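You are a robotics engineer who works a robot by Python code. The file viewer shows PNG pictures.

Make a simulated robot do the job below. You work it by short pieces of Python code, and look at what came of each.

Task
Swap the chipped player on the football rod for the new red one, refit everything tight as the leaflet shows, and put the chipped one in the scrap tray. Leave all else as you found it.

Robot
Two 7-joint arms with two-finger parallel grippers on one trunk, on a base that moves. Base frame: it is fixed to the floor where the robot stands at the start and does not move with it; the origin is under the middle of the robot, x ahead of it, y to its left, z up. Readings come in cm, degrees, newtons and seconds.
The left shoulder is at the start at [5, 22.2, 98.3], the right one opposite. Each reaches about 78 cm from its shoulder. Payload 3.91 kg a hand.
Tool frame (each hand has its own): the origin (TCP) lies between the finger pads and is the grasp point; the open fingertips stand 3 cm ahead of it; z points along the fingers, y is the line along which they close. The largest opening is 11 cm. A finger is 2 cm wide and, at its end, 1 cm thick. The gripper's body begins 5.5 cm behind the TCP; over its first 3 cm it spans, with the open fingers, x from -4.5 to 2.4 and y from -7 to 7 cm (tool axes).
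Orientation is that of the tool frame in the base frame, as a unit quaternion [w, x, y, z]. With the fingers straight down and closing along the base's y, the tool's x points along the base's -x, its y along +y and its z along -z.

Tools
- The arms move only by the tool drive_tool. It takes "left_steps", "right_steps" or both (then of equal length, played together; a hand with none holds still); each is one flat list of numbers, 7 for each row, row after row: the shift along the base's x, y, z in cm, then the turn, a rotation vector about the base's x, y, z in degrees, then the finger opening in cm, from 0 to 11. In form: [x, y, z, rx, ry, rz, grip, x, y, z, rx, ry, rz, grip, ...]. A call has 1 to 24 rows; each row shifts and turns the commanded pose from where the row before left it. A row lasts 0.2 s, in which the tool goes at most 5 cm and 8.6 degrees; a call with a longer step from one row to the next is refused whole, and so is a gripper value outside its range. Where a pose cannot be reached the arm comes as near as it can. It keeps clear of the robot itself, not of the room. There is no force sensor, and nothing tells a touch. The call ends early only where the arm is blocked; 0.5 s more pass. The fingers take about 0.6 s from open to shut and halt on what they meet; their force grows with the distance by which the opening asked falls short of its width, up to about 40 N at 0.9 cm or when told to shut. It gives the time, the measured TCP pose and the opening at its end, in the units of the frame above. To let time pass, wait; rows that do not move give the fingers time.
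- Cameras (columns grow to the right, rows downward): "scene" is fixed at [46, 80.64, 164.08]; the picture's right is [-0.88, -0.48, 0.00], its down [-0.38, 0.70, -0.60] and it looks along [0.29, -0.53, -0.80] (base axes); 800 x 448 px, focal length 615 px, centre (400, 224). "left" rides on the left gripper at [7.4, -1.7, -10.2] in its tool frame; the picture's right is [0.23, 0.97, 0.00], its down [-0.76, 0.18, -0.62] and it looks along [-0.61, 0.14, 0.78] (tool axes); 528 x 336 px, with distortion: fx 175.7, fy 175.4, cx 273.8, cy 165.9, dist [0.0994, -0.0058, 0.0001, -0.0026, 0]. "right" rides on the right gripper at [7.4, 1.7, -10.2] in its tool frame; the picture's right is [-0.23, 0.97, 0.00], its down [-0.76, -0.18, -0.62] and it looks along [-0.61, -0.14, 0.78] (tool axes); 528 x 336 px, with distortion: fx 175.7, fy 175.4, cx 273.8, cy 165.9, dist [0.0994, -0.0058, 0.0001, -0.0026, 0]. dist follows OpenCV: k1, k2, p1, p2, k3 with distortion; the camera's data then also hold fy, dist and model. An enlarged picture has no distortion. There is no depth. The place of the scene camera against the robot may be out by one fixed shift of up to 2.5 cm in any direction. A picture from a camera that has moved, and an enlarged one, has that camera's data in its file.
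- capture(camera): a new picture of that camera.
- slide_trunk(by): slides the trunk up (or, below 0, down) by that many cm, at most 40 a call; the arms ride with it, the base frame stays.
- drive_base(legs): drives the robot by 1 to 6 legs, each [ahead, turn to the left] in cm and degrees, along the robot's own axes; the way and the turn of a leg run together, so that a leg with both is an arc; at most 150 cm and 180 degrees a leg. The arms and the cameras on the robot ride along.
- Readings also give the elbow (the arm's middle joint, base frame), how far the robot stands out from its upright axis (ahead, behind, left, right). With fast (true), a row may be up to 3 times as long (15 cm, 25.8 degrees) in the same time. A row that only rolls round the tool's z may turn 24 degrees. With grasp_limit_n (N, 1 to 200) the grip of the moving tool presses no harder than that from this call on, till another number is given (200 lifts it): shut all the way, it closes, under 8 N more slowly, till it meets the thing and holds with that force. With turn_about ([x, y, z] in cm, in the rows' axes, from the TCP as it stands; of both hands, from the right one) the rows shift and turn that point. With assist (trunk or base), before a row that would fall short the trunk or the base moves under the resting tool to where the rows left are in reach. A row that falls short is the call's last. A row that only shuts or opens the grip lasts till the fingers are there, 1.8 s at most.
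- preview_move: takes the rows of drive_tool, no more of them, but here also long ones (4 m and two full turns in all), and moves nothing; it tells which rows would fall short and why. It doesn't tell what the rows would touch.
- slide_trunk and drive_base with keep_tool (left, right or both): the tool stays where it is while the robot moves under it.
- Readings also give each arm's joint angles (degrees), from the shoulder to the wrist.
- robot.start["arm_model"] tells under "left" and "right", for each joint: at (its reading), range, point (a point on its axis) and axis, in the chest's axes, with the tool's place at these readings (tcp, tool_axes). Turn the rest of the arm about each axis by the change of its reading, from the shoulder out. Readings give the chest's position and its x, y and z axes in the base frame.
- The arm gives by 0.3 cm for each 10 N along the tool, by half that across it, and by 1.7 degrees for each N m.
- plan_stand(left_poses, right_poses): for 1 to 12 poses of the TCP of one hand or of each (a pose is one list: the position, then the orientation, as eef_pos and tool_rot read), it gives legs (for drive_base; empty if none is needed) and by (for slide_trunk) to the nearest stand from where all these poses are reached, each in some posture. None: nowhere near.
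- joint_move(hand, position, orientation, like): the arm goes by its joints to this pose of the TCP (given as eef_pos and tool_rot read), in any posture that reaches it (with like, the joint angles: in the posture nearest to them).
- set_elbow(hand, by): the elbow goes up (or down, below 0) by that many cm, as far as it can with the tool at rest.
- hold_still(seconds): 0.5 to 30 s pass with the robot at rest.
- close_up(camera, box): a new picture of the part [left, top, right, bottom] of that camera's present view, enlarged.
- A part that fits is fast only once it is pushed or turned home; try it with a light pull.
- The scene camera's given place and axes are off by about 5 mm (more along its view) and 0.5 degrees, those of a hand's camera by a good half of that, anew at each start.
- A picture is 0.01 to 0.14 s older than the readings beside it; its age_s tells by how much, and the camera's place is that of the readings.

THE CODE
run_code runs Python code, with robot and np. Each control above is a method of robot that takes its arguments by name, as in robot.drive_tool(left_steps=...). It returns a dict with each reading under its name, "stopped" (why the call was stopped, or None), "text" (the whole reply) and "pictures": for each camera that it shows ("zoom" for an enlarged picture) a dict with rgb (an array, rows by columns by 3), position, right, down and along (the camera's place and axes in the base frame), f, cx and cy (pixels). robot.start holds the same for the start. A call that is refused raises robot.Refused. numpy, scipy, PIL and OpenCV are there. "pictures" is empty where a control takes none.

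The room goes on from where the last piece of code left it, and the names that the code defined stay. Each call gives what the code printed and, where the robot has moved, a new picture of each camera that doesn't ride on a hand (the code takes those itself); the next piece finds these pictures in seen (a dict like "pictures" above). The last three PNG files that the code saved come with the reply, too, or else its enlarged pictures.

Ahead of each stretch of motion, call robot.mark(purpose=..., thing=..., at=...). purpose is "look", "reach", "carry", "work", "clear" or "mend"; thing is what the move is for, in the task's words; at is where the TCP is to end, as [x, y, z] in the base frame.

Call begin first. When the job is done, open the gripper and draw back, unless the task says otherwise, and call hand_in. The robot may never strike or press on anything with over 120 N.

Request:
begin()

```text
The code runs in /workdir/runs/start0.
time_s: 0.0
left_eef_pos: [38.89, 27.31, 104.76]
left_tool_rot: [0.0, 0.0, 1.0, 0.001]
left_grip_width: 11.01
left_joint angles: [129.7, 53.1, -93.8, 94.7, -62.4, 115.2, -133.0]
left_elbow: [20.17, 44.78, 110.83]
right_eef_pos: [40.04, -5.3, 111.38]
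right_tool_rot: [0.0, 0.0, 1.0, 0.0]
right_grip_width: 11.01
right_joint angles: [129.8, 14.2, -85.3, 69.2, -56.3, 115.2, -115.6]
right_elbow: [27.55, -27.39, 117.28]
trunk travel left (down, up): [-22.5, 25.7]
robot x, y, heading: [-0.01, -0.03, 0.1]
stands out: [44.5, 29.3, 51.2, 34.0]
chest position: [-0.04, 0.02, 98.31]
chest axes: [[1.0, 0.0, 0.0], [0.0, 1.0, 0.0], [0.0, 0.0, 1.0]]
at 0 s; pictures: scene
```

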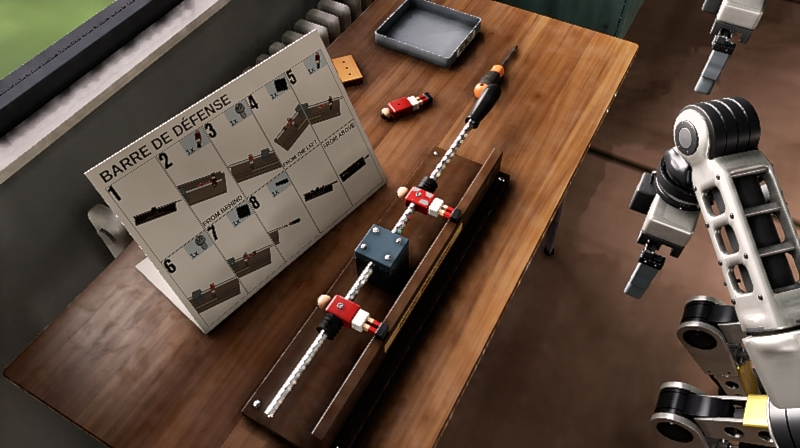

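```python
import numpy as np
from PIL import Image
print(robot.start.keys())
for k,v in robot.start.items():
    if k not in('pictures','text'): print(k,v)
p=robot.start['pictures']['scene']
print({k:v for k,v in p.items() if k!='rgb'})
r=robot.close_up(camera='scene',box=[70,20,400,340])
print({k:(v if k!='rgb' else v.shape) for k,v in r['pictures']['zoom'].items()})
r=robot.close_up(camera='scene',box=[300,130,520,290])
r=robot.close_up(camera='scene',box=[320,0,560,150])
```

```text
dict_keys(['stopped', 'text', 'time_s', 'left_eef_pos', 'left_tool_rot', 'left_grip_width', 'left_joint angles', 'left_elbow', 'right_eef_pos', 'right_tool_rot', 'right_grip_width', 'right_joint angles', 'right_elbow', 'trunk travel left (down, up)', 'robot x, y, heading', 'stands out', 'chest position', 'chest axes', 'pictures', 'arm_model'])
stopped None
time_s 0.0
left_eef_pos [38.89, 27.31, 104.76]
left_tool_rot [0.0, 0.0, 1.0, 0.001]
left_grip_width 11.01
left_joint angles [129.7, 53.1, -93.8, 94.7, -62.4, 115.2, -133.0]
left_elbow [20.17, 44.78, 110.83]
right_eef_pos [40.04, -5.3, 111.38]
right_tool_rot [0.0, 0.0, 1.0, 0.0]
right_grip_width 11.01
right_joint angles [129.8, 14.2, -85.3, 69.2, -56.3, 115.2, -115.6]
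right_elbow [27.55, -27.39, 117.28]
trunk travel left (down, up) [-22.5, 25.7]
robot x, y, heading [-0.01, -0.03, 0.1]
stands out [44.5, 29.3, 51.2, 34.0]
chest position [-0.04, 0.02, 98.31]
chest axes [[1.0, 0.0, 0.0], [0.0, 1.0, 0.0], [0.0, 0.0, 1.0]]
arm_model {'left': {'at': [129.66, 53.15, -93.83, 94.68, -62.42, 115.16, -132.98], 'range': [[-66.0, 170.0], [-23.0, 147.0], [-147.0, 147.0], [2.0, 144.0], [-164.0, 164.0], [-115.0, 115.0], [-172.0, 172.0]], 'point': [[5.0, 15.78, 0.0], [5.0, 22.22, 0.0], [9.12, 29.37, 3.42], [20.05, 44.84, 12.31], [26.77, 40.24, 17.07], [38.87, 27.28, 25.4], [38.87, 27.28, 19.9]], 'axis': [[0.0, -1.0, 0.0], [-0.6383, 0.0, 0.7698], [-0.4617, -0.8002, -0.3828], [0.5956, 0.0401, -0.8022], [-0.6175, 0.6617, -0.4254], [0.7312, 0.6822, -0.0002], [0.0, 0.0003, 1.0]], 'slides': [False, False, False, False, False, False, False], 'tcp': [38.87, 27.28, 6.4], 'tool_axes': [[-1.0, -0.0006, 0.0], [-0.0006, 1.0, -0.0003], [0.0, -0.0003, -1.0]]}, 'right': {'at': [129.81, 14.18, -85.33, 69.21, -56.26, 115.16, -115.58], 'range': [[-66.0, 170.0], [-23.0, 147.0], [-147.0, 147.0], [2.0, 144.0], [-164.0, 164.0], [-115.0, 115.0], [-172.0, 172.0]], 'point': [[5.0, -15.78, 0.0], [5.0, -22.22, 0.0], [11.65, -24.41, 5.54], [27.44, -27.58, 18.91], [32.34, -21.2, 23.83], [39.99, -5.21, 32.15], [39.99, -5.21, 26.65]], 'axis': [[0.0, -1.0, 0.0], [0.6402, 0.0, -0.7682], [0.7448, -0.245, 0.6207], [-0.6534, -0.0789, 0.7529], [0.391, 0.8164, 0.4249], [-0.902, 0.4318, 0.0003], [-0.0003, -0.0001, -1.0]], 'slides': [False, False, False, False, False, False, False], 'tcp': [39.99, -5.21, 13.15], 'tool_axes': [[-1.0, 0.0001, 0.0003], [0.0001, 1.0, -0.0001], [-0.0003, -0.0001, -1.0]]}}
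{'position': array([ 46.  ,  80.64, 164.08]), 'right': array([-0.8773, -0.4799,  0.    ]), 'down': array([-0.3838,  0.7016, -0.6003]), 'along': array([ 0.2881, -0.5266, -0.7998]), 'f': 615.4, 'cx': 400.0, 'cy': 224.0, 'age_s': 0.046}
{'position': array([ 46.  ,  80.64, 164.08]), 'right': array([-0.8773, -0.4799,  0.    ]), 'down': array([-0.3838,  0.7016, -0.6003]), 'along': array([ 0.2881, -0.5266, -0.7998]), 'f': 861.6, 'cx': 560.0, 'cy': 285.6, 'age_s': 0.046, 'rgb': (448, 800, 3)}
at 0 s; pictures: 002_zoom.png, 003_zoom.png, 004_zoom.png
```

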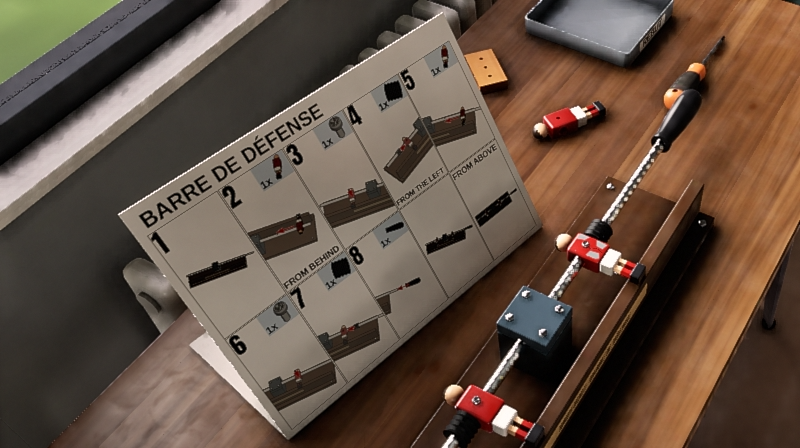

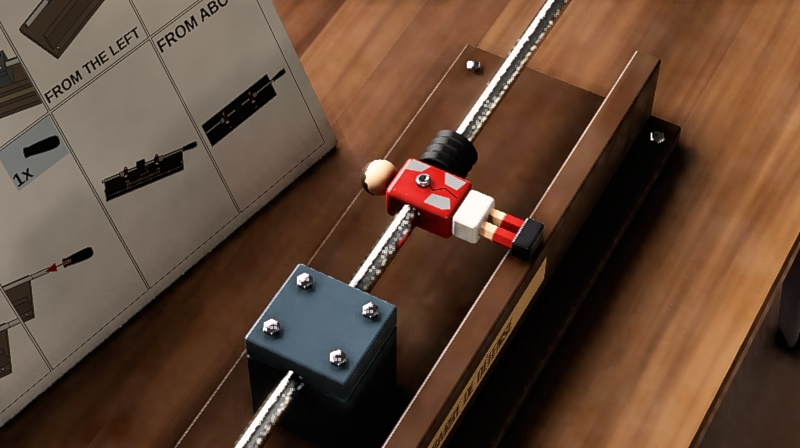

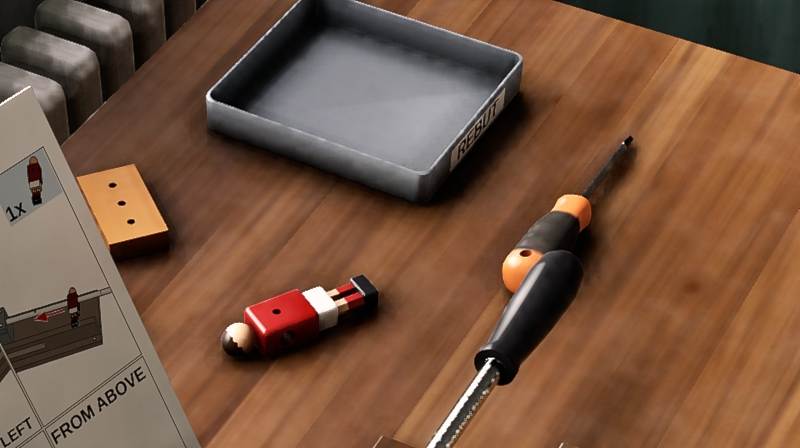

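```python
import cv2
def zoom(cam,box,name=None):
    r=robot.close_up(camera=cam,box=box); z=r['pictures']['zoom']
    if name: Image.fromarray(z['rgb']).save(name)
    return z
zs=[zoom('scene',b) for b in ([110,160,250,240],[200,110,340,190],[250,50,390,130])]
```

```text
at 0 s; pictures: 005_zoom.png, 006_zoom.png, 007_zoom.png
```

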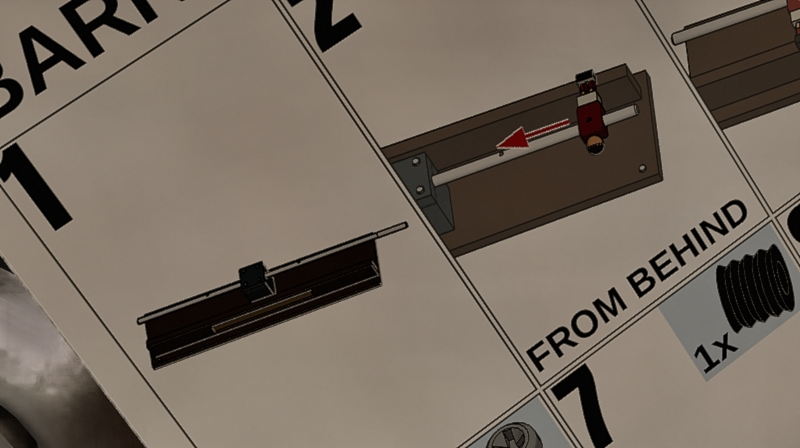

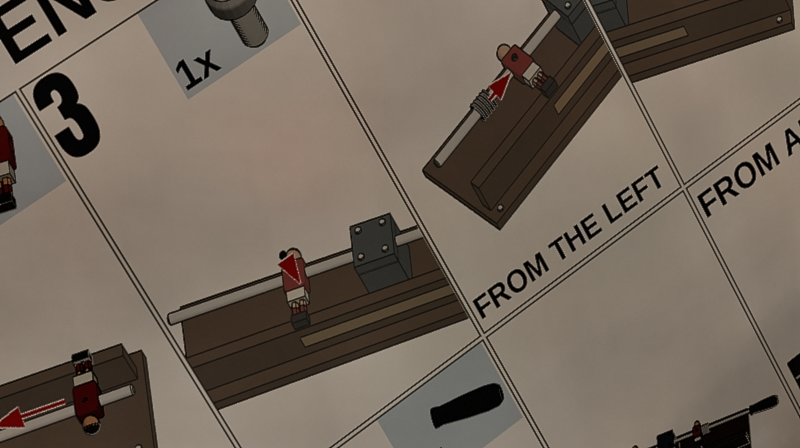

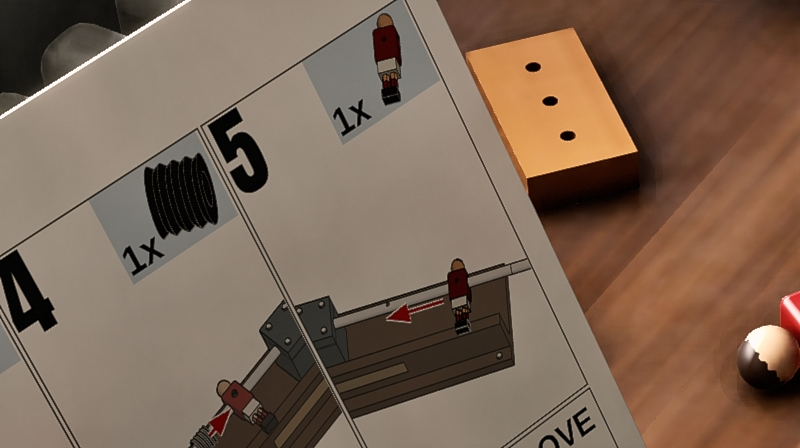

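```python
zs2=[zoom('scene',b) for b in ([150,230,300,320],[205,185,345,275],[260,130,400,215])]
```

```text
at 0 s; pictures: 008_zoom.png, 009_zoom.png, 010_zoom.png
```

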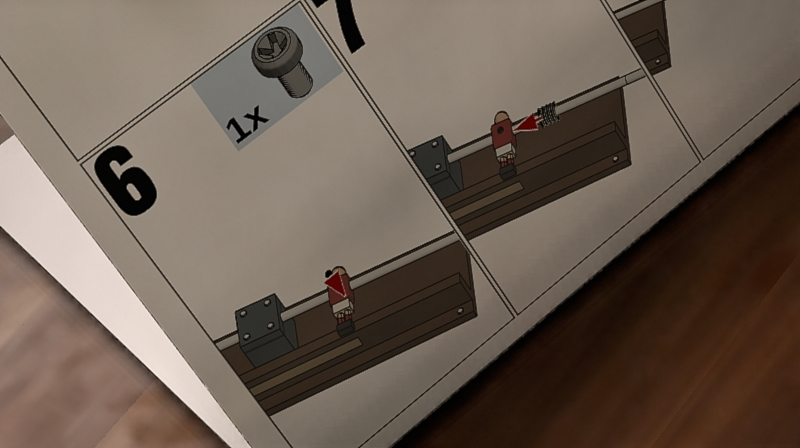

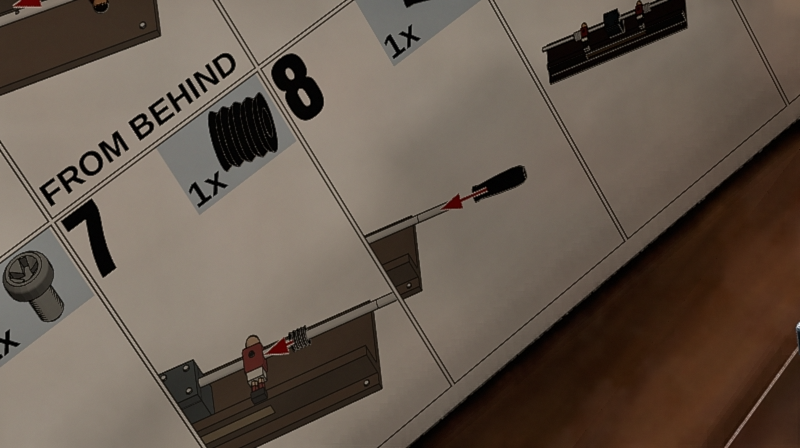

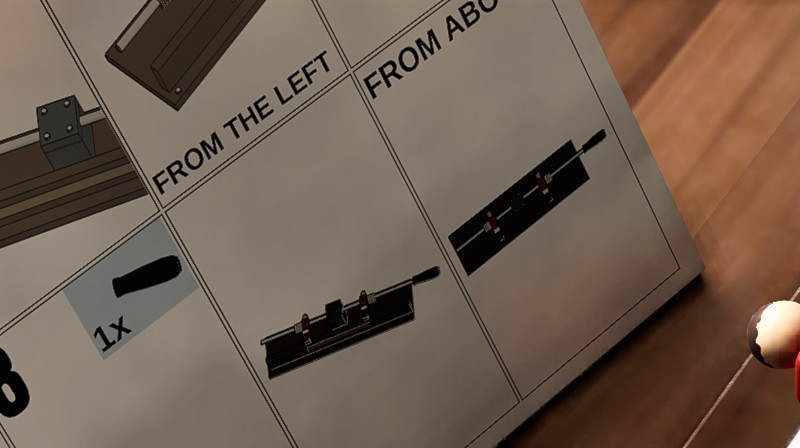

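```python
z1=zoom('scene',[370,165,503,240])
z2=zoom('scene',[420,55,553,130])
z3=zoom('scene',[345,70,478,145])
```

```text
at 0 s; pictures: 011_zoom.png, 012_zoom.png, 013_zoom.png
```

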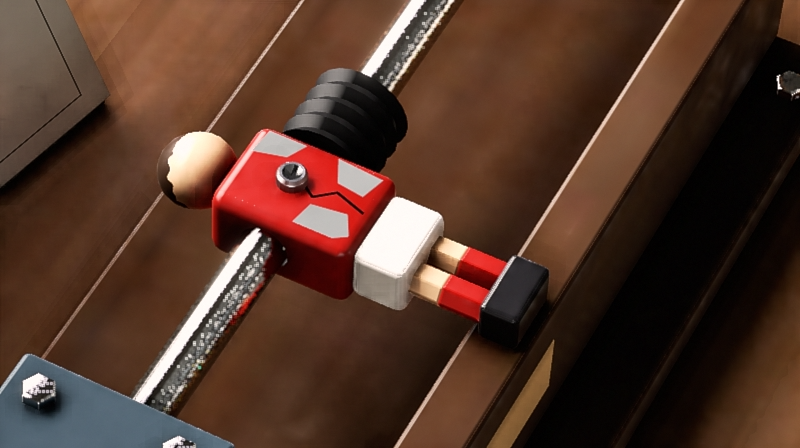

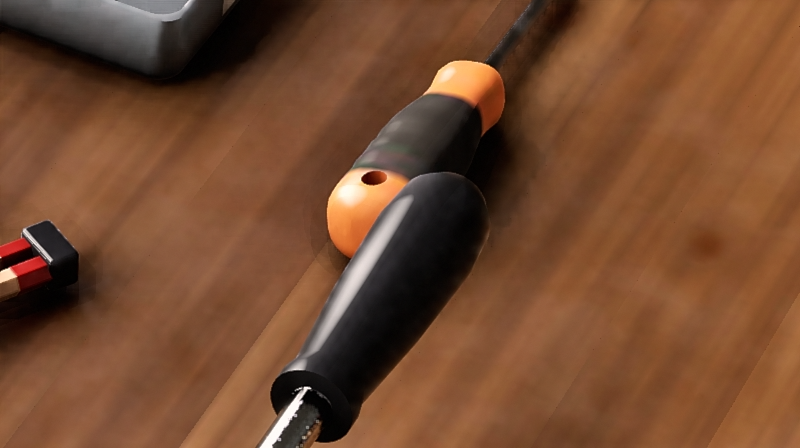

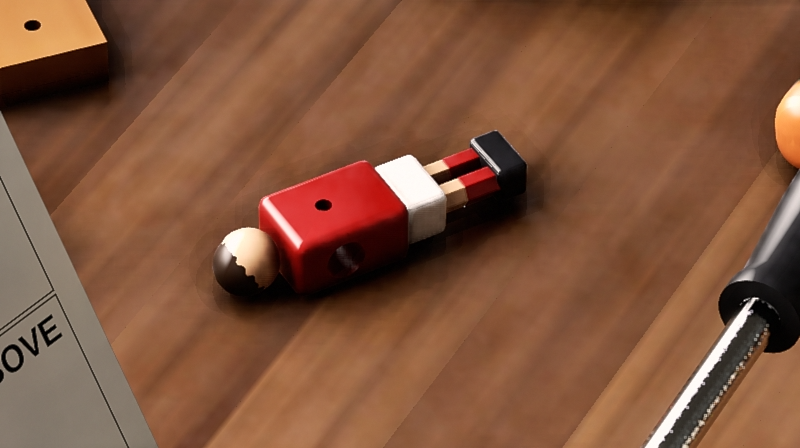

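```python
z4=zoom('scene',[285,275,418,350])
z5=zoom('scene',[440,30,573,105])
z6=zoom('scene',[200,330,410,448])
```

```text
at 0 s; pictures: 014_zoom.png, 015_zoom.png, 016_zoom.png
```

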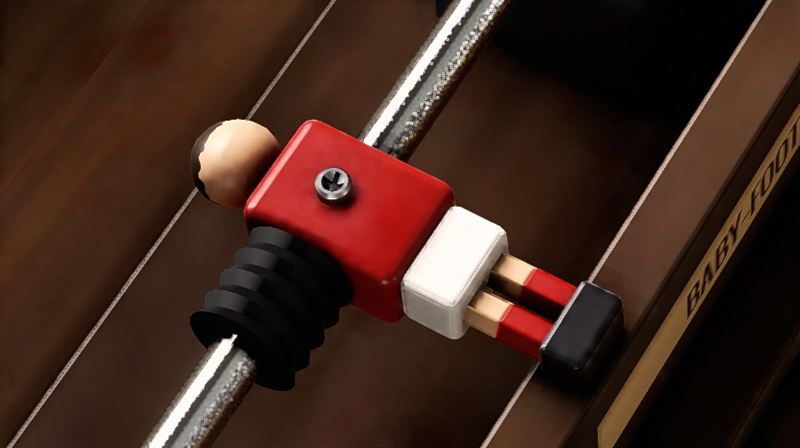

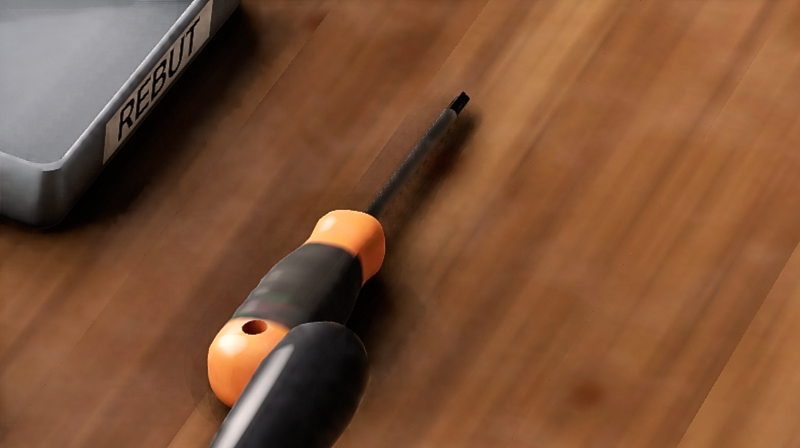

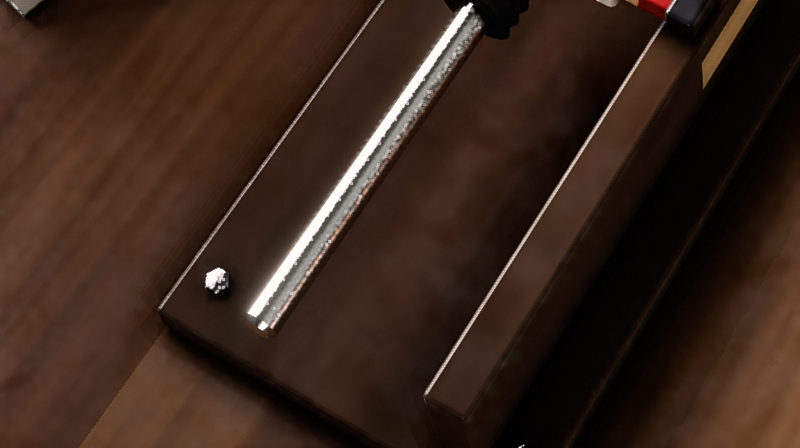

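```python
def cap(cam,name=None):
    r=robot.capture(camera=cam); z=r['pictures'][cam]
    if name: Image.fromarray(z['rgb']).save(name)
    return z
L0=cap('left','L0.png'); R0=cap('right','R0.png')
for z in (L0,R0): print({k:v for k,v in z.items() if k!='rgb'})
S0=robot.start['pictures']['scene']
```

```text
{'position': array([ 31.27,  25.53, 114.98]), 'right': array([-0.2267,  0.974 ,  0.001 ]), 'down': array([0.7619, 0.1768, 0.623 ]), 'along': array([ 0.6067,  0.142 , -0.7821]), 'f': 175.7, 'cx': 273.8, 'cy': 165.9, 'fy': 175.4, 'dist': array([ 0.0994, -0.0058,  0.0001, -0.0026,  0.    ]), 'model': 'radial', 'age_s': 0.021}
{'position': array([ 32.74,  -3.42, 121.8 ]), 'right': array([ 0.2275,  0.9738, -0.0014]), 'down': array([ 0.7618, -0.1771,  0.6232]), 'along': array([ 0.6066, -0.1428, -0.782 ]), 'f': 175.7, 'cx': 273.8, 'cy': 165.9, 'fy': 175.4, 'dist': array([ 0.0994, -0.0058,  0.0001, -0.0026,  0.    ]), 'model': 'radial', 'age_s': 0.051}
at 0 s; pictures: L0.png, R0.png
```

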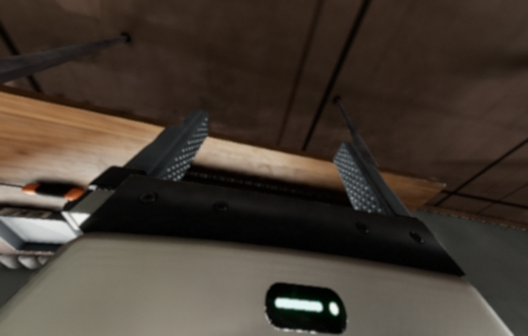

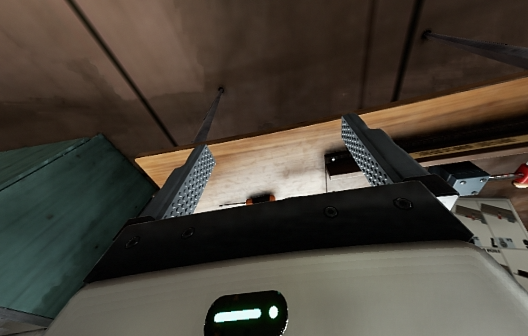

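```python
def ray(z,u,v):
    if 'dist' in z and z.get('dist') is not None:
        K=np.array([[z['f'],0,z['cx']],[0,z.get('fy',z['f']),z['cy']],[0,0,1]])
        x,y=cv2.undistortPointsIter(np.array([[[u,v]]],float),K,np.array(z['dist'],float),None,None,(3,100,1e-9))[0,0]
    else:
        x=(u-z['cx'])/z['f']; y=(v-z['cy'])/z.get('fy',z['f'])
    d=z['along']+x*z['right']+y*z['down']
    return np.array(z['position'],float),d/np.linalg.norm(d)
def onz(z,u,v,h):
    o,d=ray(z,u,v); return o+d*(h-o[2])/d[2]
def onplane(z,u,v,p0,n):
    o,d=ray(z,u,v); n=np.array(n,float); return o+d*np.dot(np.array(p0)-o,n)/np.dot(d,n)
def tri(*obs):
    A=np.zeros((3,3));b=np.zeros(3);rs=[]
    for z,u,v in obs:
        o,d=ray(z,u,v);M=np.eye(3)-np.outer(d,d);A+=M;b+=M@o;rs.append((o,M))
    p=np.linalg.solve(A,b)
    return p,[round(float(np.linalg.norm(M@(p-o))),2) for o,M in rs]
def proj(z,p):
    q=np.array(p,float)-z['position']; x=q@z['right']/(q@z['along']); y=q@z['down']/(q@z['along'])
    if z.get('dist') is not None:
        k1,k2,p1,p2,k3=z['dist']; r2=x*x+y*y; s=1+k1*r2+k2*r2*r2+k3*r2**3
        x,y=x*s+2*p1*x*y+p2*(r2+2*x*x), y*s+p1*(r2+2*y*y)+2*p2*x*y
    return np.array([z['cx']+z['f']*x,z['cy']+z.get('fy',z['f'])*y])
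np.set_printoptions(precision=2,suppress=True)
a=zoom('right',[300,130,420,205]); b=zoom('right',[420,140,528,215]); c=zoom('right',[110,130,300,230])
for z in (a,b,c): print({k:(v if k!='rgb' else v.shape) for k,v in z.items()})
```

```text
{'position': array([ 32.74,  -3.42, 121.8 ]), 'right': array([ 0.23,  0.97, -0.  ]), 'down': array([ 0.76, -0.18,  0.62]), 'along': array([ 0.61, -0.14, -0.78]), 'f': 788.3, 'cx': -105.9, 'cy': 160.2, 'age_s': 0.051, 'rgb': (335, 528, 3)}
{'position': array([ 32.74,  -3.42, 121.8 ]), 'right': array([ 0.23,  0.97, -0.  ]), 'down': array([ 0.76, -0.18,  0.62]), 'along': array([ 0.61, -0.14, -0.78]), 'f': 830.1, 'cx': -590.7, 'cy': 115.9, 'age_s': 0.051, 'rgb': (335, 528, 3)}
{'position': array([ 32.74,  -3.42, 121.8 ]), 'right': array([ 0.23,  0.97, -0.  ]), 'down': array([ 0.76, -0.18,  0.62]), 'along': array([ 0.61, -0.14, -0.78]), 'f': 520.9, 'cx': 450.4, 'cy': 126.5, 'age_s': 0.051, 'rgb': (335, 528, 3)}
at 0 s; pictures: 019_zoom.png, 020_zoom.png, 021_zoom.png
```

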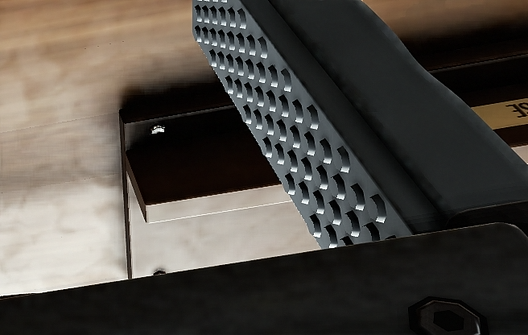

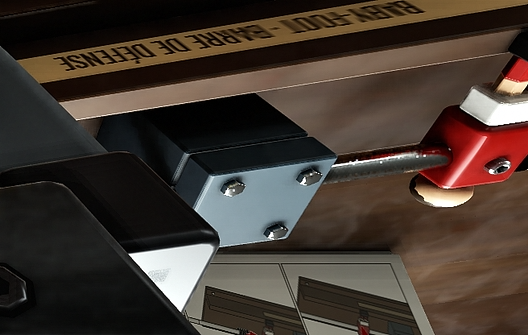

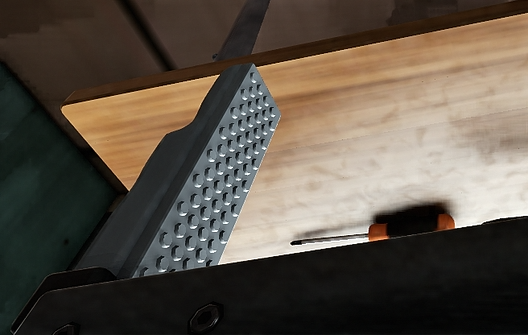

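```python
s3=zoom('scene',[300,130,520,290])
l1=zoom('left',[0,150,130,260])
s7=zoom('scene',[560,10,693,85])
```

```text
at 0 s; pictures: 022_zoom.png, 023_zoom.png, 024_zoom.png
```

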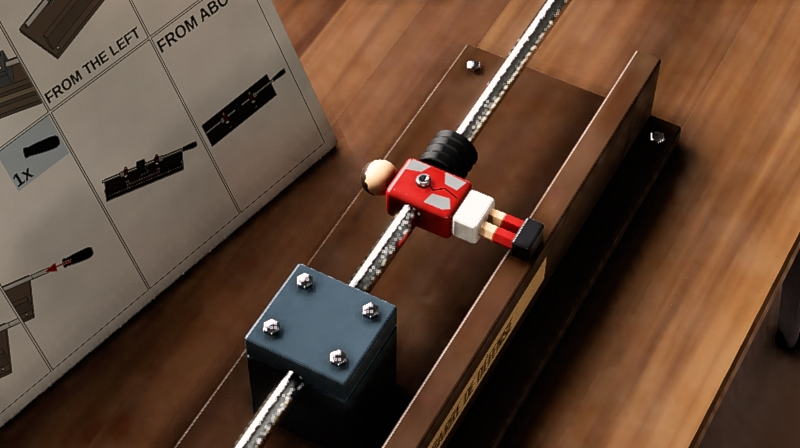

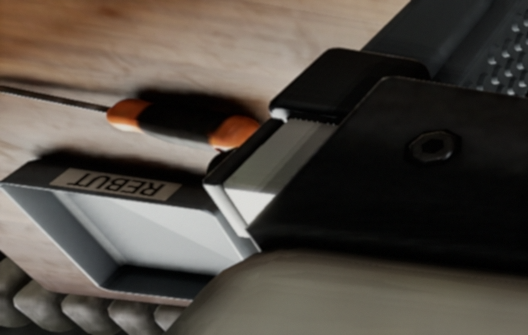

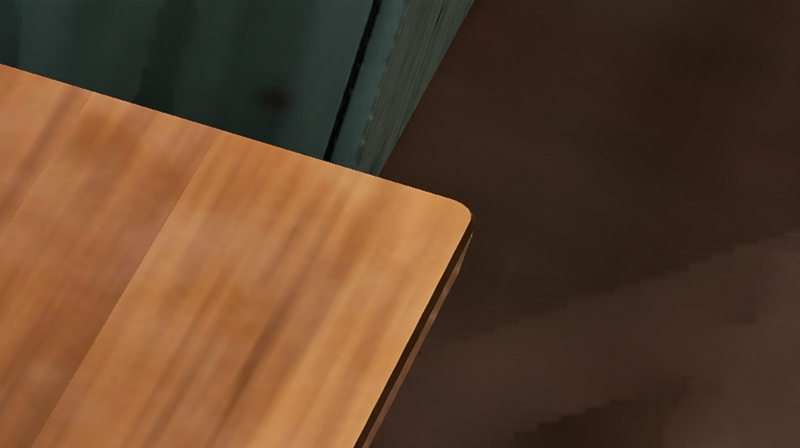

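```python
from scipy.optimize import least_squares
pts={
'basebolt':[(s3,657,137),(a,158,129)],
'cb_f-':[(s3,371,311),(b,233,187)],
'cb_f+':[(s3,339,357),(b,310,177)],
'cb_r+':[(s3,271,327),(b,277,232)],
'lscrew':[(z4,333,183),(b,499,166)],
'sdtip':[(z5,465,95),(c,291,242)],
'tcorner':[(s7,469,208),(c,62,107)],
'sdneck':[(z5,371,217),(c,369,235),(l1,108,110)],
'railtopR':[(s3,638,51),(a,148,222)],
}
for k,o in pts.items(): print(k,*tri(*o))
def shifted(z,s):
    z=dict(z); z['position']=z['position']+s; return z
def isscene(z): return abs(z['position'][2]-164.08)<1e-3
def res(s):
    out=[]
    for k,o in pts.items():
        o2=[(shifted(z,s) if isscene(z) else z,u,v) for z,u,v in o]
        p,_=tri(*o2)
        for z,u,v in o2:
            oo,d=ray(z,u,v); out+=list((np.eye(3)-np.outer(d,d))@(p-oo))
    return np.array(out+list(s*0.05))
sol=least_squares(res,np.zeros(3)); print(sol.x)
for k,o in pts.items(): print(k,*tri(*[(shifted(z,sol.x) if isscene(z) else z,u,v) for z,u,v in o]))
```

```text
basebolt [65.76  6.69 79.82] [0.78, 0.78]
cb_f- [72.45 33.21 88.6 ] [0.8, 0.8]
cb_f+ [72.42 36.77 88.76] [0.76, 0.76]
cb_r+ [76.63 36.74 88.75] [0.85, 0.85]
lscrew [74.47 46.88 88.28] [0.71, 0.71]
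sdtip [ 78.85 -34.43  78.08] [1.5, 1.5]
tcorner [ 55.29 -51.66  75.25] [1.3, 1.3]
sdneck [ 77.99 -23.97  80.15] [1.62, 0.95, 0.99]
railtopR [68.63  4.76 84.95] [0.99, 0.99]
[-0.36 -0.98  2.93]
basebolt [64.81  5.91 82.18] [0.03, 0.03]
cb_f- [71.87 31.83 89.97] [0.01, 0.01]
cb_f+ [71.89 35.36 90.05] [0.0, 0.0]
cb_r+ [76.12 35.39 90.02] [0.02, 0.02]
lscrew [74.1  45.49 89.35] [0.0, 0.0]
sdtip [ 77.77 -34.    80.56] [0.18, 0.18]
tcorner [ 54.12 -48.58  79.61] [0.05, 0.05]
sdneck [ 77.46 -24.08  81.43] [0.24, 0.38, 0.53]
railtopR [67.67  4.01 87.12] [0.03, 0.03]
at 0 s; pictures: none, as the robot has not moved
```

```python
SH=sol.x.copy()
def S(z): return shifted(z,SH)
T=79.8
print('rod pts on x=74.05:')
for nm,(z,u,v) in {'rodend L':(z6,262,326),'rod@Lbump':(z4,235,355),'rod@player':(z1,265,245),'rod@bump':(z1,383,80),'handle mouth':(z2,312,405),'handle end':(z2,447,195)}.items():
    print(nm,onplane(S(z),u,v,[74.05,0,0],[1,0,0]), onz(S(z),u,v,87.5))
print('screw R',onz(S(z1),292,174,89.35), 'screw L',onz(S(z4),333,183,89.35))
print('chipped top corners',[onz(S(z1),u,v,89.0) for u,v in [(262,128),(213,205),(347,257),(395,183)]])
print('left top corners',[onz(S(z4),u,v,89.0) for u,v in [(312,118),(244,212),(395,288),(455,188)]])
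print('head',onz(S(z1),197,170,87.6),'foot',onz(S(z1),517,290,89))
print('new top corners',[onz(S(z3),u,v,T+2.8) for u,v in [(259,199),(298,248),(408,207),(367,160)]],'hole',onz(S(z3),323,205,T+2.8),'head',onz(S(z3),246,261,T+1.4),'foot',onz(S(z3),499,152,T+2.3))
print('sd',[onz(S(z5),u,v,T+1.5) for u,v in [(465,95),(371,217),(235,385)]])
print('tray',[onz(S(S0),u,v,T+3) for u,v in [(375,32),(449,58),(481,19),(412,-3)]])
print('block holes',[onz(S(zs[2]),u,v,T+2) for u,v in [(533,67),(550,101),(568,135)]])
print('leaflet',[onz(S(S0),u,v,T) for u,v in [(386,184),(207,333),(136,266)]])
print('table',[onz(S(S0),u,v,T) for u,v in [(638,44),(437,447),(4,372),(60,447),(345,35),(377,0),(490,0)]])
print('base',[onz(S(s3),u,v,T+1.8) for u,v in [(469,44),(681,126)]],[onz(S(z6),u,v,T+1.8) for u,v in [(159,308)]])
print('rail top',[onz(S(s3),u,v,87.1) for u,v in [(638,51),(661,60)]],[onz(S(z6),u,v,87.1) for u,v in [(425,395),(465,418)]])
```

```text
rod pts on x=74.05:
rodend L [74.05 63.25 88.17] [74.29 63.11 87.5 ]
rod@Lbump [74.05 50.07 88.34] [74.35 49.75 87.5 ]
rod@player [74.05 22.94 87.49] [74.05 22.95 87.5 ]
rod@bump [74.05 15.67 87.1 ] [73.91 15.99 87.5 ]
handle mouth [74.05 -0.01 86.98] [73.86  0.51 87.5 ]
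handle end [ 74.05 -10.32  87.61] [ 74.09 -10.45  87.5 ]
screw R [73.9  21.72 89.35] screw L [74.1  45.49 89.35]
chipped top corners [array([75.53, 20.38, 89.  ]), array([75.41, 23.47, 89.  ]), array([71.37, 23.32, 89.  ]), array([71.39, 20.38, 89.  ])]
left top corners [array([75.64, 44.05, 89.  ]), array([75.68, 47.03, 89.  ]), array([71.44, 47.03, 89.  ]), array([71.58, 44.04, 89.  ])]
head [76.94 21.56 87.6 ] foot [66.84 22.14 89.  ]
new top corners [array([92.74, -1.37, 82.6 ]), array([90.43,  0.09, 82.6 ]), array([88.15, -3.43, 82.6 ]), array([90.47, -4.82, 82.6 ])] hole [90.71 -2.14 82.6 ] head [92.4   0.17 81.2 ] foot [86.96 -7.85 82.1 ]
sd [array([ 77.37, -32.76,  81.3 ]), array([ 77.68, -24.57,  81.3 ]), array([ 78.27, -13.99,  81.3 ])]
tray [array([106.61, -20.16,  82.8 ]), array([ 88.12, -19.89,  82.8 ]), array([ 87.82, -35.95,  82.8 ]), array([105.71, -36.06,  82.8 ])]
block holes [array([107.96,  -8.97,  81.8 ]), array([106.32,  -7.56,  81.8 ]), array([104.68,  -6.19,  81.8 ])]
leaflet [array([83.81, 15.32, 79.8 ]), array([93.3 , 55.42, 79.8 ]), array([111.84,  51.36,  79.8 ])]
table [array([ 54.17, -48.52,  79.8 ]), array([53.89, 53.84, 79.8 ]), array([115.87,  75.13,  79.8 ]), array([99.96, 79.04, 79.8 ]), array([114.28, -19.42,  79.8 ]), array([114.74, -34.97,  79.8 ]), array([ 90.57, -48.19,  79.8 ])]
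base [array([79.58,  3.76, 81.6 ]), array([63.96,  3.73, 81.6 ])] [array([80.18, 63.17, 81.6 ])]
rail top [array([67.65,  4.02, 87.1 ]), array([66.05,  4.04, 87.1 ])] [array([68.16, 62.3 , 87.1 ]), array([66.54, 62.3 , 87.1 ])]
at 0 s; pictures: none, as the robot has not moved
```

```python
p1=onz(S(S0),386,184,T);p2=onz(S(S0),207,333,T);e=(p2-p1)/np.linalg.norm(p2-p1)
print('leaflet top',onplane(S(S0),315,30,p1,e),onplane(S(S0),84,174,p2,e))
zb=zoom('scene',[560,220,800,448])
for nm,(u,v) in {'k1':(680,325),'k2':(655,420),'torso':(745,350)}.items():
    print(nm,[onplane(S(S0),u,v,[0,y,0],[0,1,0]) for y in (-8,0,8)])
from scipy.spatial.transform import Rotation as Rot
def q2R(q): return Rot.from_quat([q[1],q[2],q[3],q[0]]).as_matrix()
def R2q(R):
    x,y,z,w=Rot.from_matrix(R).as_quat(); return [float(w),float(x),float(y),float(z)]
def rv(ax,deg): 
    ax=np.array(ax,float); return Rot.from_rotvec(ax/np.linalg.norm(ax)*np.radians(deg)).as_matrix()
D=np.diag([-1.,1,-1])
def down(yaw): return rv([0,0,1],yaw)@D
rp=[[74,-5,88.5]+R2q(down(-90)),[74,18.7,89]+R2q(down(-90)),[71.8,21.8,89]+R2q(down(0)),[92,-26,86]+R2q(down(0)),[89.5,-4,83]+R2q(down(56)),[77.7,-21,83]+R2q(down(-90))]
lp=[[74,21.8,107]+R2q(down(0))]
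print(robot.plan_stand(left_poses=lp,right_poses=rp))
```

```text
leaflet top [ 98.39  11.87 106.28] [109.98  51.47 104.23]
k1 [array([21.41, -8.  , 41.98]), array([23.62,  0.  , 53.39]), array([25.83,  8.  , 64.8 ])]
k2 [array([11.12, -8.  , -6.04]), array([14.27,  0.  ,  9.76]), array([17.42,  8.  , 25.55])]
torso [array([ 7.68, -8.  , 42.95]), array([11.14,  0.  , 54.28]), array([14.61,  8.  , 65.6 ])]
{'stopped': None, 'text': 'legs: [[0.0, 9.5], [45.62, 0.0], [0.0, -9.5]]\nby: -10.0', 'legs': [[0.0, 9.5], [45.62, 0.0], [0.0, -9.5]], 'by': -10.0, 'pictures': {}}
at 0 s; pictures: scene, 025_zoom.png
```

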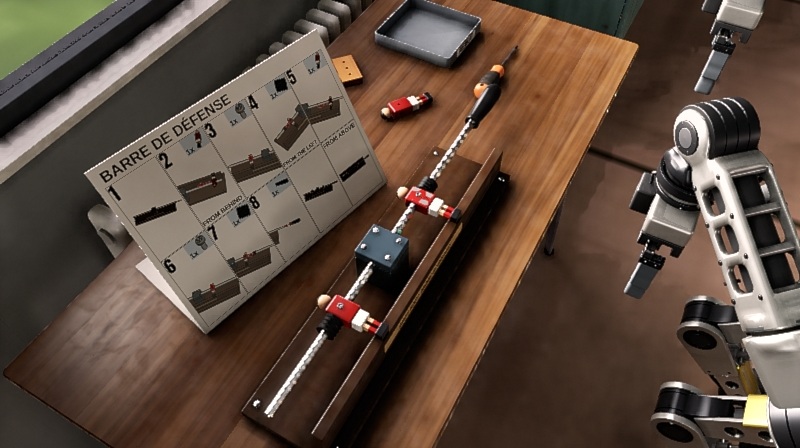

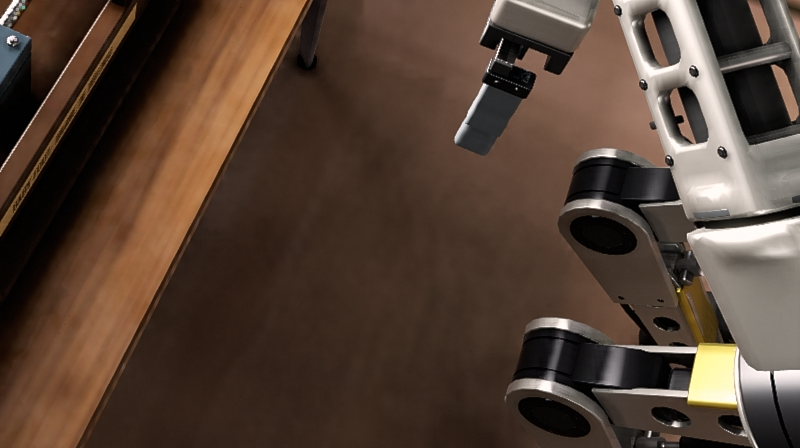

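```python
AM=robot.start['arm_model']
def fk(hand,q,full=False):
    m=AM[hand]; R=np.eye(3); t=np.zeros(3); pts=[]
    for i in range(7):
        a=np.array(m['axis'][i]); p=np.array(m['point'][i])
        pts.append(R@p+t)
        Ri=rv(a,q[i]-m['at'][i]); t=R@(p-Ri@p)+t; R=R@Ri
    P=R@np.array(m['tcp'])+t; RR=R@np.array(m['tool_axes']).T
    return (P,RR,pts) if full else (P,RR)
def ik(hand,P,R,chest,q0=None,w=0.002):
    cp,ch=chest; Rc=rv([0,0,1],ch)
    Pc=Rc.T@(np.array(P,float)-cp); Rl=Rc.T@R
    rg=np.array(AM[hand]['range']); q0=np.array(AM[hand]['at'] if q0 is None else q0,float)
    q0=np.clip(q0,rg[:,0]+1,rg[:,1]-1)
    def f(q):
        p,r=fk(hand,q); return np.r_[p-Pc,Rot.from_matrix(r@Rl.T).as_rotvec()*30,w*(q-q0)]
    s=least_squares(f,q0,bounds=(rg[:,0],rg[:,1]))
    return s.x,np.linalg.norm(s.fun[:6])
for (bx,by,h,cz) in [(34,7,0,104),(33,4.4,15,104),(33,6,20,106),(35,6,18,108)]:
    ch=(np.array([bx,by,cz]),h); print('stand',bx,by,h,cz)
    for nm,p in zip(['handle','bump','player','tray','new','sd'],rp):
        q,e=ik('right',p[:3],q2R(p[3:]),ch); print('  ',nm,np.round(q),round(e,2))
    for yaw in (0,):
        q,e=ik('left',[74,21.8,107],down(yaw),ch); print('   Lscrew',np.round(q),round(e,2))
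```

```text
stand 34 7 0 104
   handle [ 111.   36. -108.  111.  -76.   79.  -19.] 0.0
   bump [ 114.  -10. -111.   75.  -59.   74.  -14.] 0.0
   player [ 105.  -13. -100.   72.  -71.   82.  -97.] 0.0
   tray [  98.   37. -105.   54.  -79.   86. -165.] 0.0
   new [  94.   23. -101.   81.  -90.   80. -172.] 5.67
   sd [ 102.   58. -110.  104.  -86.   80.  -45.] 0.0
   Lscrew [ 125.   37.  -94.   96.  -60.  103. -118.] 0.0
stand 33 4.4 15 104
   handle [ 112.   53. -108.  121.  -79.   83.  -10.] 0.0
   bump [ 115.    4. -115.   84.  -61.   72.   -5.] 0.0
   player [ 105.    1. -101.   81.  -73.   82.  -88.] 0.0
   tray [ 103.   62. -108.   73.  -82.   86. -155.] 0.0
   new [  93.   41.  -98.   87.  -90.   84. -172.] 2.8
   sd [ 105.   80. -110.  116.  -90.   84.  -39.] 0.0
   Lscrew [ 121.   19.  -92.   79.  -62.  103. -132.] 0.0
stand 33 6 20 106
   handle [ 109.   65. -108.  127.  -84.   85.  -10.] 0.0
   bump [ 113.   14. -115.   94.  -68.   71.    1.] 0.0
   player [ 103.   11. -102.   91.  -77.   80.  -82.] 0.0
   tray [ 103.   72. -110.   77.  -84.   84. -157.] 0.0
   new [  94.   51. -104.   92.  -90.   79. -172.] 2.46
   sd [ 104.   91. -112.  118.  -94.   83.  -43.] 0.0
   Lscrew [ 119.   11.  -92.   76.  -63.  100. -134.] 0.0
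stand 35 6 18 108
   handle [ 105.   62. -108.  129.  -88.   82.   -6.] 0.0
   bump [ 110.   11. -114.   96.  -71.   69.    5.] 0.0
   player [ 102.    7. -103.   92.  -79.   78.  -79.] 0.0
   tray [ 101.   72. -111.   81.  -85.   81. -154.] 0.0
   new [  93.   49. -106.   93.  -90.   76. -172.] 1.57
   sd [ 101.   90. -114.  121.  -96.   79.  -40.] 0.0
   Lscrew [ 118.   17.  -93.   87.  -64.   97. -128.] 0.0
at 0 s; pictures: none, as the robot has not moved
```

```python
ST={}
def upd(r):
    for k,v in r.items():
        if k not in('pictures','text'): ST[k]=v
    if r.get('stopped'): print('STOPPED:',r['stopped'])
    return r
def pose(h): return np.array(ST[h+'_eef_pos'],float),q2R(ST[h+'_tool_rot'])
def show():
    for h in('left','right'):
        print(h,ST[h+'_eef_pos'],ST[h+'_tool_rot'],'grip',ST[h+'_grip_width'],'q',ST[h+'_joint angles'],'elb',ST[h+'_elbow'])
    print('t',ST['time_s'],'base',ST['robot x, y, heading'],'chest',ST['chest position'])
upd(robot.start)
robot.mark(purpose='reach',thing='rod handle',at=[74,-5,88.5])
r=upd(robot.slide_trunk(by=8)); print(r['text'])
r=upd(robot.drive_base(legs=[[32.5,15]])); print(r['text'])
```

```text
time_s: 1.5
left_eef_pos: [38.97, 27.36, 112.61]
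left_tool_rot: [0.0, -0.001, 1.0, 0.001]
left_grip_width: 11.01
left_joint angles: [129.7, 53.2, -93.9, 94.7, -62.4, 115.1, -133.0]
left_elbow: [19.76, 45.31, 118.38]
right_eef_pos: [40.02, -5.36, 119.2]
right_tool_rot: [0.0, 0.0, 1.0, 0.0]
right_grip_width: 11.01
right_joint angles: [129.9, 14.2, -85.6, 69.2, -56.1, 115.0, -115.7]
right_elbow: [27.5, -27.68, 125.24]
trunk travel left (down, up): [-30.5, 17.7]
robot x, y, heading: [-0.01, -0.03, 0.1]
stands out: [44.6, 29.3, 51.3, 34.0]
chest position: [0.07, -0.09, 106.29]
chest axes: [[1.0, 0.0, -0.0002], [0.0, 1.0, -0.0001], [0.0002, 0.0001, 1.0]]
time_s: 3.8
left_eef_pos: [62.6, 40.68, 112.69]
left_tool_rot: [0.0, -0.131, 0.991, 0.0]
left_grip_width: 11.01
left_joint angles: [129.7, 53.1, -93.9, 94.6, -62.4, 115.2, -133.0]
left_elbow: [39.94, 52.73, 118.82]
right_eef_pos: [72.06, 9.7, 119.6]
right_tool_rot: [0.0, -0.131, 0.991, 0.001]
right_grip_width: 11.01
right_joint angles: [130.0, 14.1, -85.5, 69.1, -56.1, 115.1, -115.7]
right_elbow: [65.91, -15.35, 125.16]
trunk travel left (down, up): [-30.5, 17.8]
robot x, y, heading: [32.35, 4.58, 14.8]
stands out: [44.5, 29.3, 51.2, 34.0]
chest position: [32.11, 4.31, 106.15]
chest axes: [[0.9659, 0.2588, 0.0005], [-0.2588, 0.9659, 0.0], [-0.0004, -0.0001, 1.0]]
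at 4 s; pictures: scene
```

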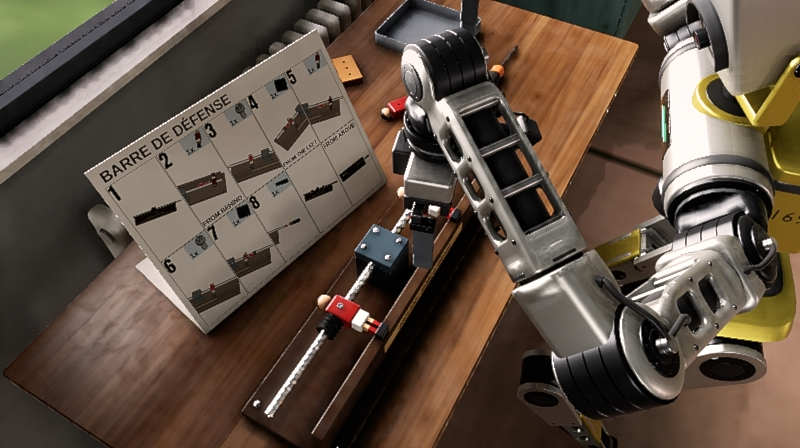

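```python
L1=cap('left','L1.png'); R1=cap('right','R1.png')
for nm,p in {'screw':[73.9,21.7,89.35],'handle':[74,-5,87.5],'new':[90.7,-2,82.6],'sd':[77.7,-24,81.3],'lscrew':[74.1,45.5,89.35]}.items(): print(nm,proj(L1,p),proj(R1,p))
```

```text
screw [143.46  81.98] [331.95  81.12]
handle [-144.46  -63.47] [204.49  74.13]
new [ 7.95 84.66] [233.1  134.63]
sd [-329.82 -147.23] [132.91  79.05]
lscrew [268.76 141.9 ] [454.28  80.96]
at 4 s; pictures: L1.png, R1.png
```

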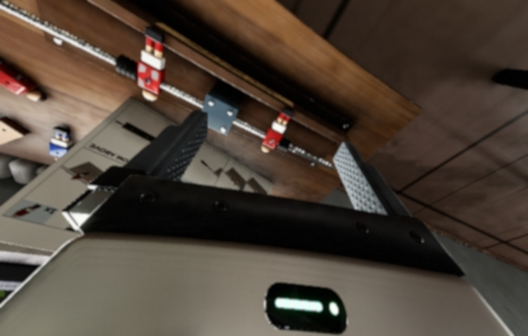

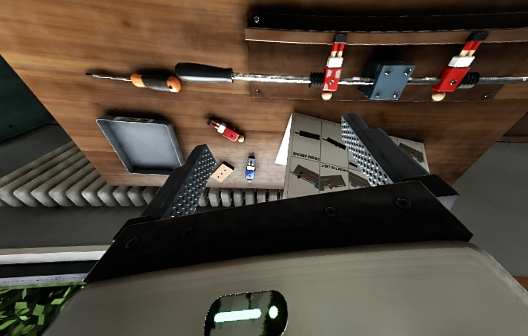

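```python
r1a=zoom('right',[290,30,400,105]); r1b=zoom('right',[160,40,260,105]); r1c=zoom('right',[80,45,190,110])
```

```text
at 4 s; pictures: 033_zoom.png, 034_zoom.png, 035_zoom.png
```

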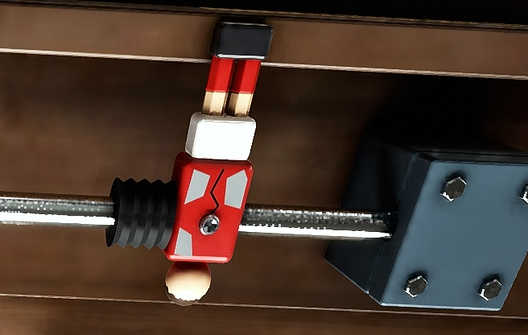

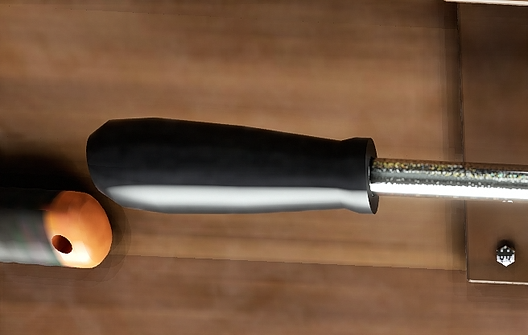

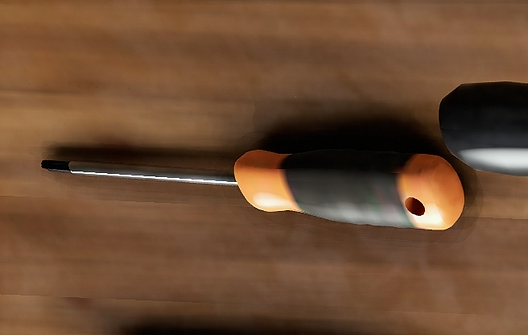

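```python
l1a=zoom('left',[100,20,250,135]); l1b=zoom('left',[200,85,320,160]); r1d=zoom('right',[185,105,290,185])
```

```text
at 4 s; pictures: 036_zoom.png, 037_zoom.png, 038_zoom.png
```

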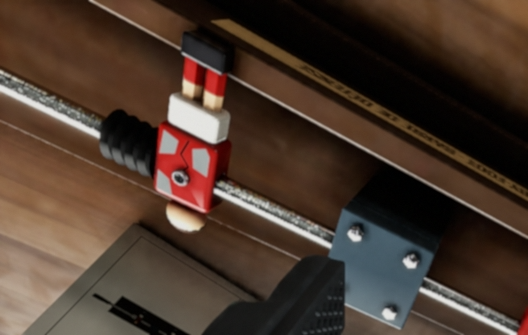

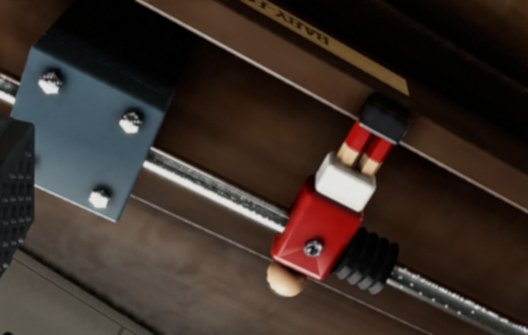

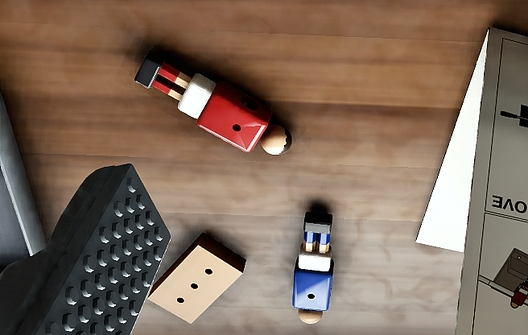

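```python
for z in (S0,s3,s7,z1,z2,z3,z4,z5,z6,*zs): z['cam']='scene'
for z in (R0,a,b,c,R1,r1a,r1b,r1c,r1d): z['cam']='right'
for z in (L0,l1,L1,l1a,l1b): z['cam']='left'
def zoom(cam,box,name=None):
    r=robot.close_up(camera=cam,box=[float(x) for x in box]); z=r['pictures']['zoom']; z['cam']=cam
    if name: Image.fromarray(z['rgb']).save(name)
    return z
def cap(cam,name=None):
    r=robot.capture(camera=cam); z=r['pictures'][cam]; z['cam']=cam
    if name: Image.fromarray(z['rgb']).save(name)
    return z
CAL={'scene':np.zeros(6),'left':np.zeros(6),'right':np.zeros(6)}
def C(z,cal=None,extra=None):
    cal=CAL if cal is None else cal
    d=cal[z['cam']].copy()
    if extra is not None: d=d+extra
    M=np.c_[z['right'],z['down'],z['along']]
    z2=dict(z); z2['position']=z['position']+M@d[:3]
    M=M@Rot.from_rotvec(np.radians(d[3:])).as_matrix()
    z2['right'],z2['down'],z2['along']=M.T
    return z2
PTS={
'basebolt':[(s3,657,137),(a,158,129)],
'basebolt2':[(s3,473,65),(r1b,506,254)],
'cb_f-':[(s3,371,310),(b,233,188),(r1a,454,187),(l1a,356,234),(l1b,50,82)],
'cb_f+':[(s3,339,356),(b,310,178),(l1a,411,260),(l1b,131,122)],
'cb_r+':[(s3,271,326),(b,277,233),(r1a,490,289),(l1a,390,313),(l1b,99,198)],
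'cb_r-':[(s3,305,280),(r1a,416,286)],
'lscrew':[(z4,333,183),(b,500,167),(l1b,314,247)],
'screw':[(z1,292,174),(r1a,210,225),(l1a,180,178)],
'sdtip':[(z5,465,95),(c,291,242),(r1c,42,164)],
'sdhole':[(z5,255,327),(r1c,415,207)],
'tcorner':[(s7,469,208),(c,62,107)],
'railtopR':[(s3,638,51),(a,148,222)],
'newhole':[(z3,323,205),(r1d,236,128)],
'bh1':[(zs[2],533,67),(r1d,181,300)],'bh2':[(zs[2],550,101),(r1d,195,286)],'bh3':[(zs[2],568,135),(r1d,209,272)],
}
def pid(z): return (z['cam'],)+tuple(np.round(z['position'],2))
def bundle(PTS,verbose=True):
    global CAL,EX,W
    names=list(PTS); ids=sorted({pid(z) for o in PTS.values() for z,u,v in o if z['cam']!='scene'})
    x0=np.r_[CAL['scene'],CAL['left'],CAL['right'],np.zeros(6*len(ids)),np.concatenate([tri(*[(C(z),u,v) for z,u,v in PTS[n]])[0] for n in names])]
    def unpack(x):
        cal={'scene':x[:6],'left':x[6:12],'right':x[12:18]}
        ex={i:x[18+6*k:24+6*k] for k,i in enumerate(ids)}
        P=x[18+6*len(ids):].reshape(-1,3); return cal,ex,P
    def f(x):
        cal,ex,P=unpack(x); out=[]; cache={}
        for n,p in zip(names,P):
            for z,u,v in PTS[n]:
                if id(z) not in cache: cache[id(z)]=C(z,cal,ex.get(pid(z)))
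                out+=list((proj(cache[id(z)],p)-[u,v])/1.3)
        out+=list(cal['scene']/[1.5,1.5,1.5,.4,.4,.4])+list(cal['left']/[.25,.25,.25,.25,.25,.25])+list(cal['right']/[.25,.25,.25,.25,.25,.25])
        for e in ex.values(): out+=list(e/[.07,.07,.07,.08,.08,.08])
        return np.array(out)
    s=least_squares(f,x0,loss='soft_l1',f_scale=2); CAL,EX,P=unpack(s.x); W=dict(zip(names,P))
    if verbose:
        print(CAL); print('extra',{k:np.round(v,2) for k,v in EX.items()})
        for n in names: print(n,W[n],[np.round(proj(C(z,CAL,EX.get(pid(z))),W[n])-[u,v],1).tolist() for z,u,v in PTS[n]])
bundle(PTS)
```

```text
{'scene': array([ 0.67, -1.3 , -2.84,  0.35, -0.01,  0.23]), 'left': array([-0.18,  0.09,  0.04, -0.11, -0.08,  0.01]), 'right': array([ 0.12, -0.14,  0.  ,  0.14,  0.06, -0.05])}
extra {('left', np.float64(55.85), np.float64(37.08), np.float64(123.03)): array([-0.01,  0.01,  0.  , -0.01, -0.01,  0.  ]), ('right', np.float64(32.74), np.float64(-3.42), np.float64(121.8)): array([-0.01,  0.  ,  0.  , -0.  , -0.02, -0.03]), ('right', np.float64(64.62), np.float64(9.3), np.float64(129.72)): array([ 0.02, -0.01, -0.  ,  0.02,  0.03,  0.03])}
basebolt [64.64  6.1  81.98] [[0.3, 0.5], [-0.1, 0.5]]
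basebolt2 [78.19  5.93 81.92] [[0.5, 0.3], [0.0, 0.4]]
cb_f- [71.86 32.15 89.7 ] [[-0.1, -0.1], [0.2, 0.1], [-0.1, 0.4], [-0.2, -1.0], [0.4, 0.0]]
cb_f+ [71.9  35.74 89.74] [[-0.4, 0.5], [0.3, -0.1], [-0.2, 0.2], [-0.6, -0.3]]
cb_r+ [76.13 35.71 89.72] [[0.6, -0.1], [-0.6, -0.1], [0.5, 0.4], [-0.4, -0.1], [0.6, 0.3]]
cb_r- [76.09 32.11 89.73] [[-0.1, -0.1], [-0.0, -0.1]]
lscrew [74.12 45.98 89.02] [[0.1, 0.0], [0.0, -0.3], [-0.2, 0.5]]
screw [73.88 21.94 89.07] [[-0.2, -0.2], [-0.2, -0.6], [0.3, 0.3]]
sdtip [ 77.39 -33.68  80.77] [[0.4, 0.1], [-0.1, 0.1], [0.2, 0.4]]
sdhole [ 77.99 -14.75  83.37] [[-0.6, -0.2], [-0.1, -0.8]]
tcorner [ 53.59 -47.48  80.42] [[0.0, 0.1], [-0.1, 0.4]]
railtopR [67.49  4.19 86.96] [[-0.1, -0.2], [0.1, -0.2]]
newhole [90.82 -2.25 82.43] [[-0.1, -0.1], [0.0, -0.2]]
bh1 [108.12  -9.05  81.87] [[0.0, 0.0], [-0.0, 0.1]]
bh2 [106.46  -7.6   81.88] [[0.0, 0.0], [-0.0, 0.0]]
bh3 [104.78  -6.17  81.92] [[-0.1, -0.2], [0.1, -0.4]]
at 4 s; pictures: none, as the robot has not moved
```

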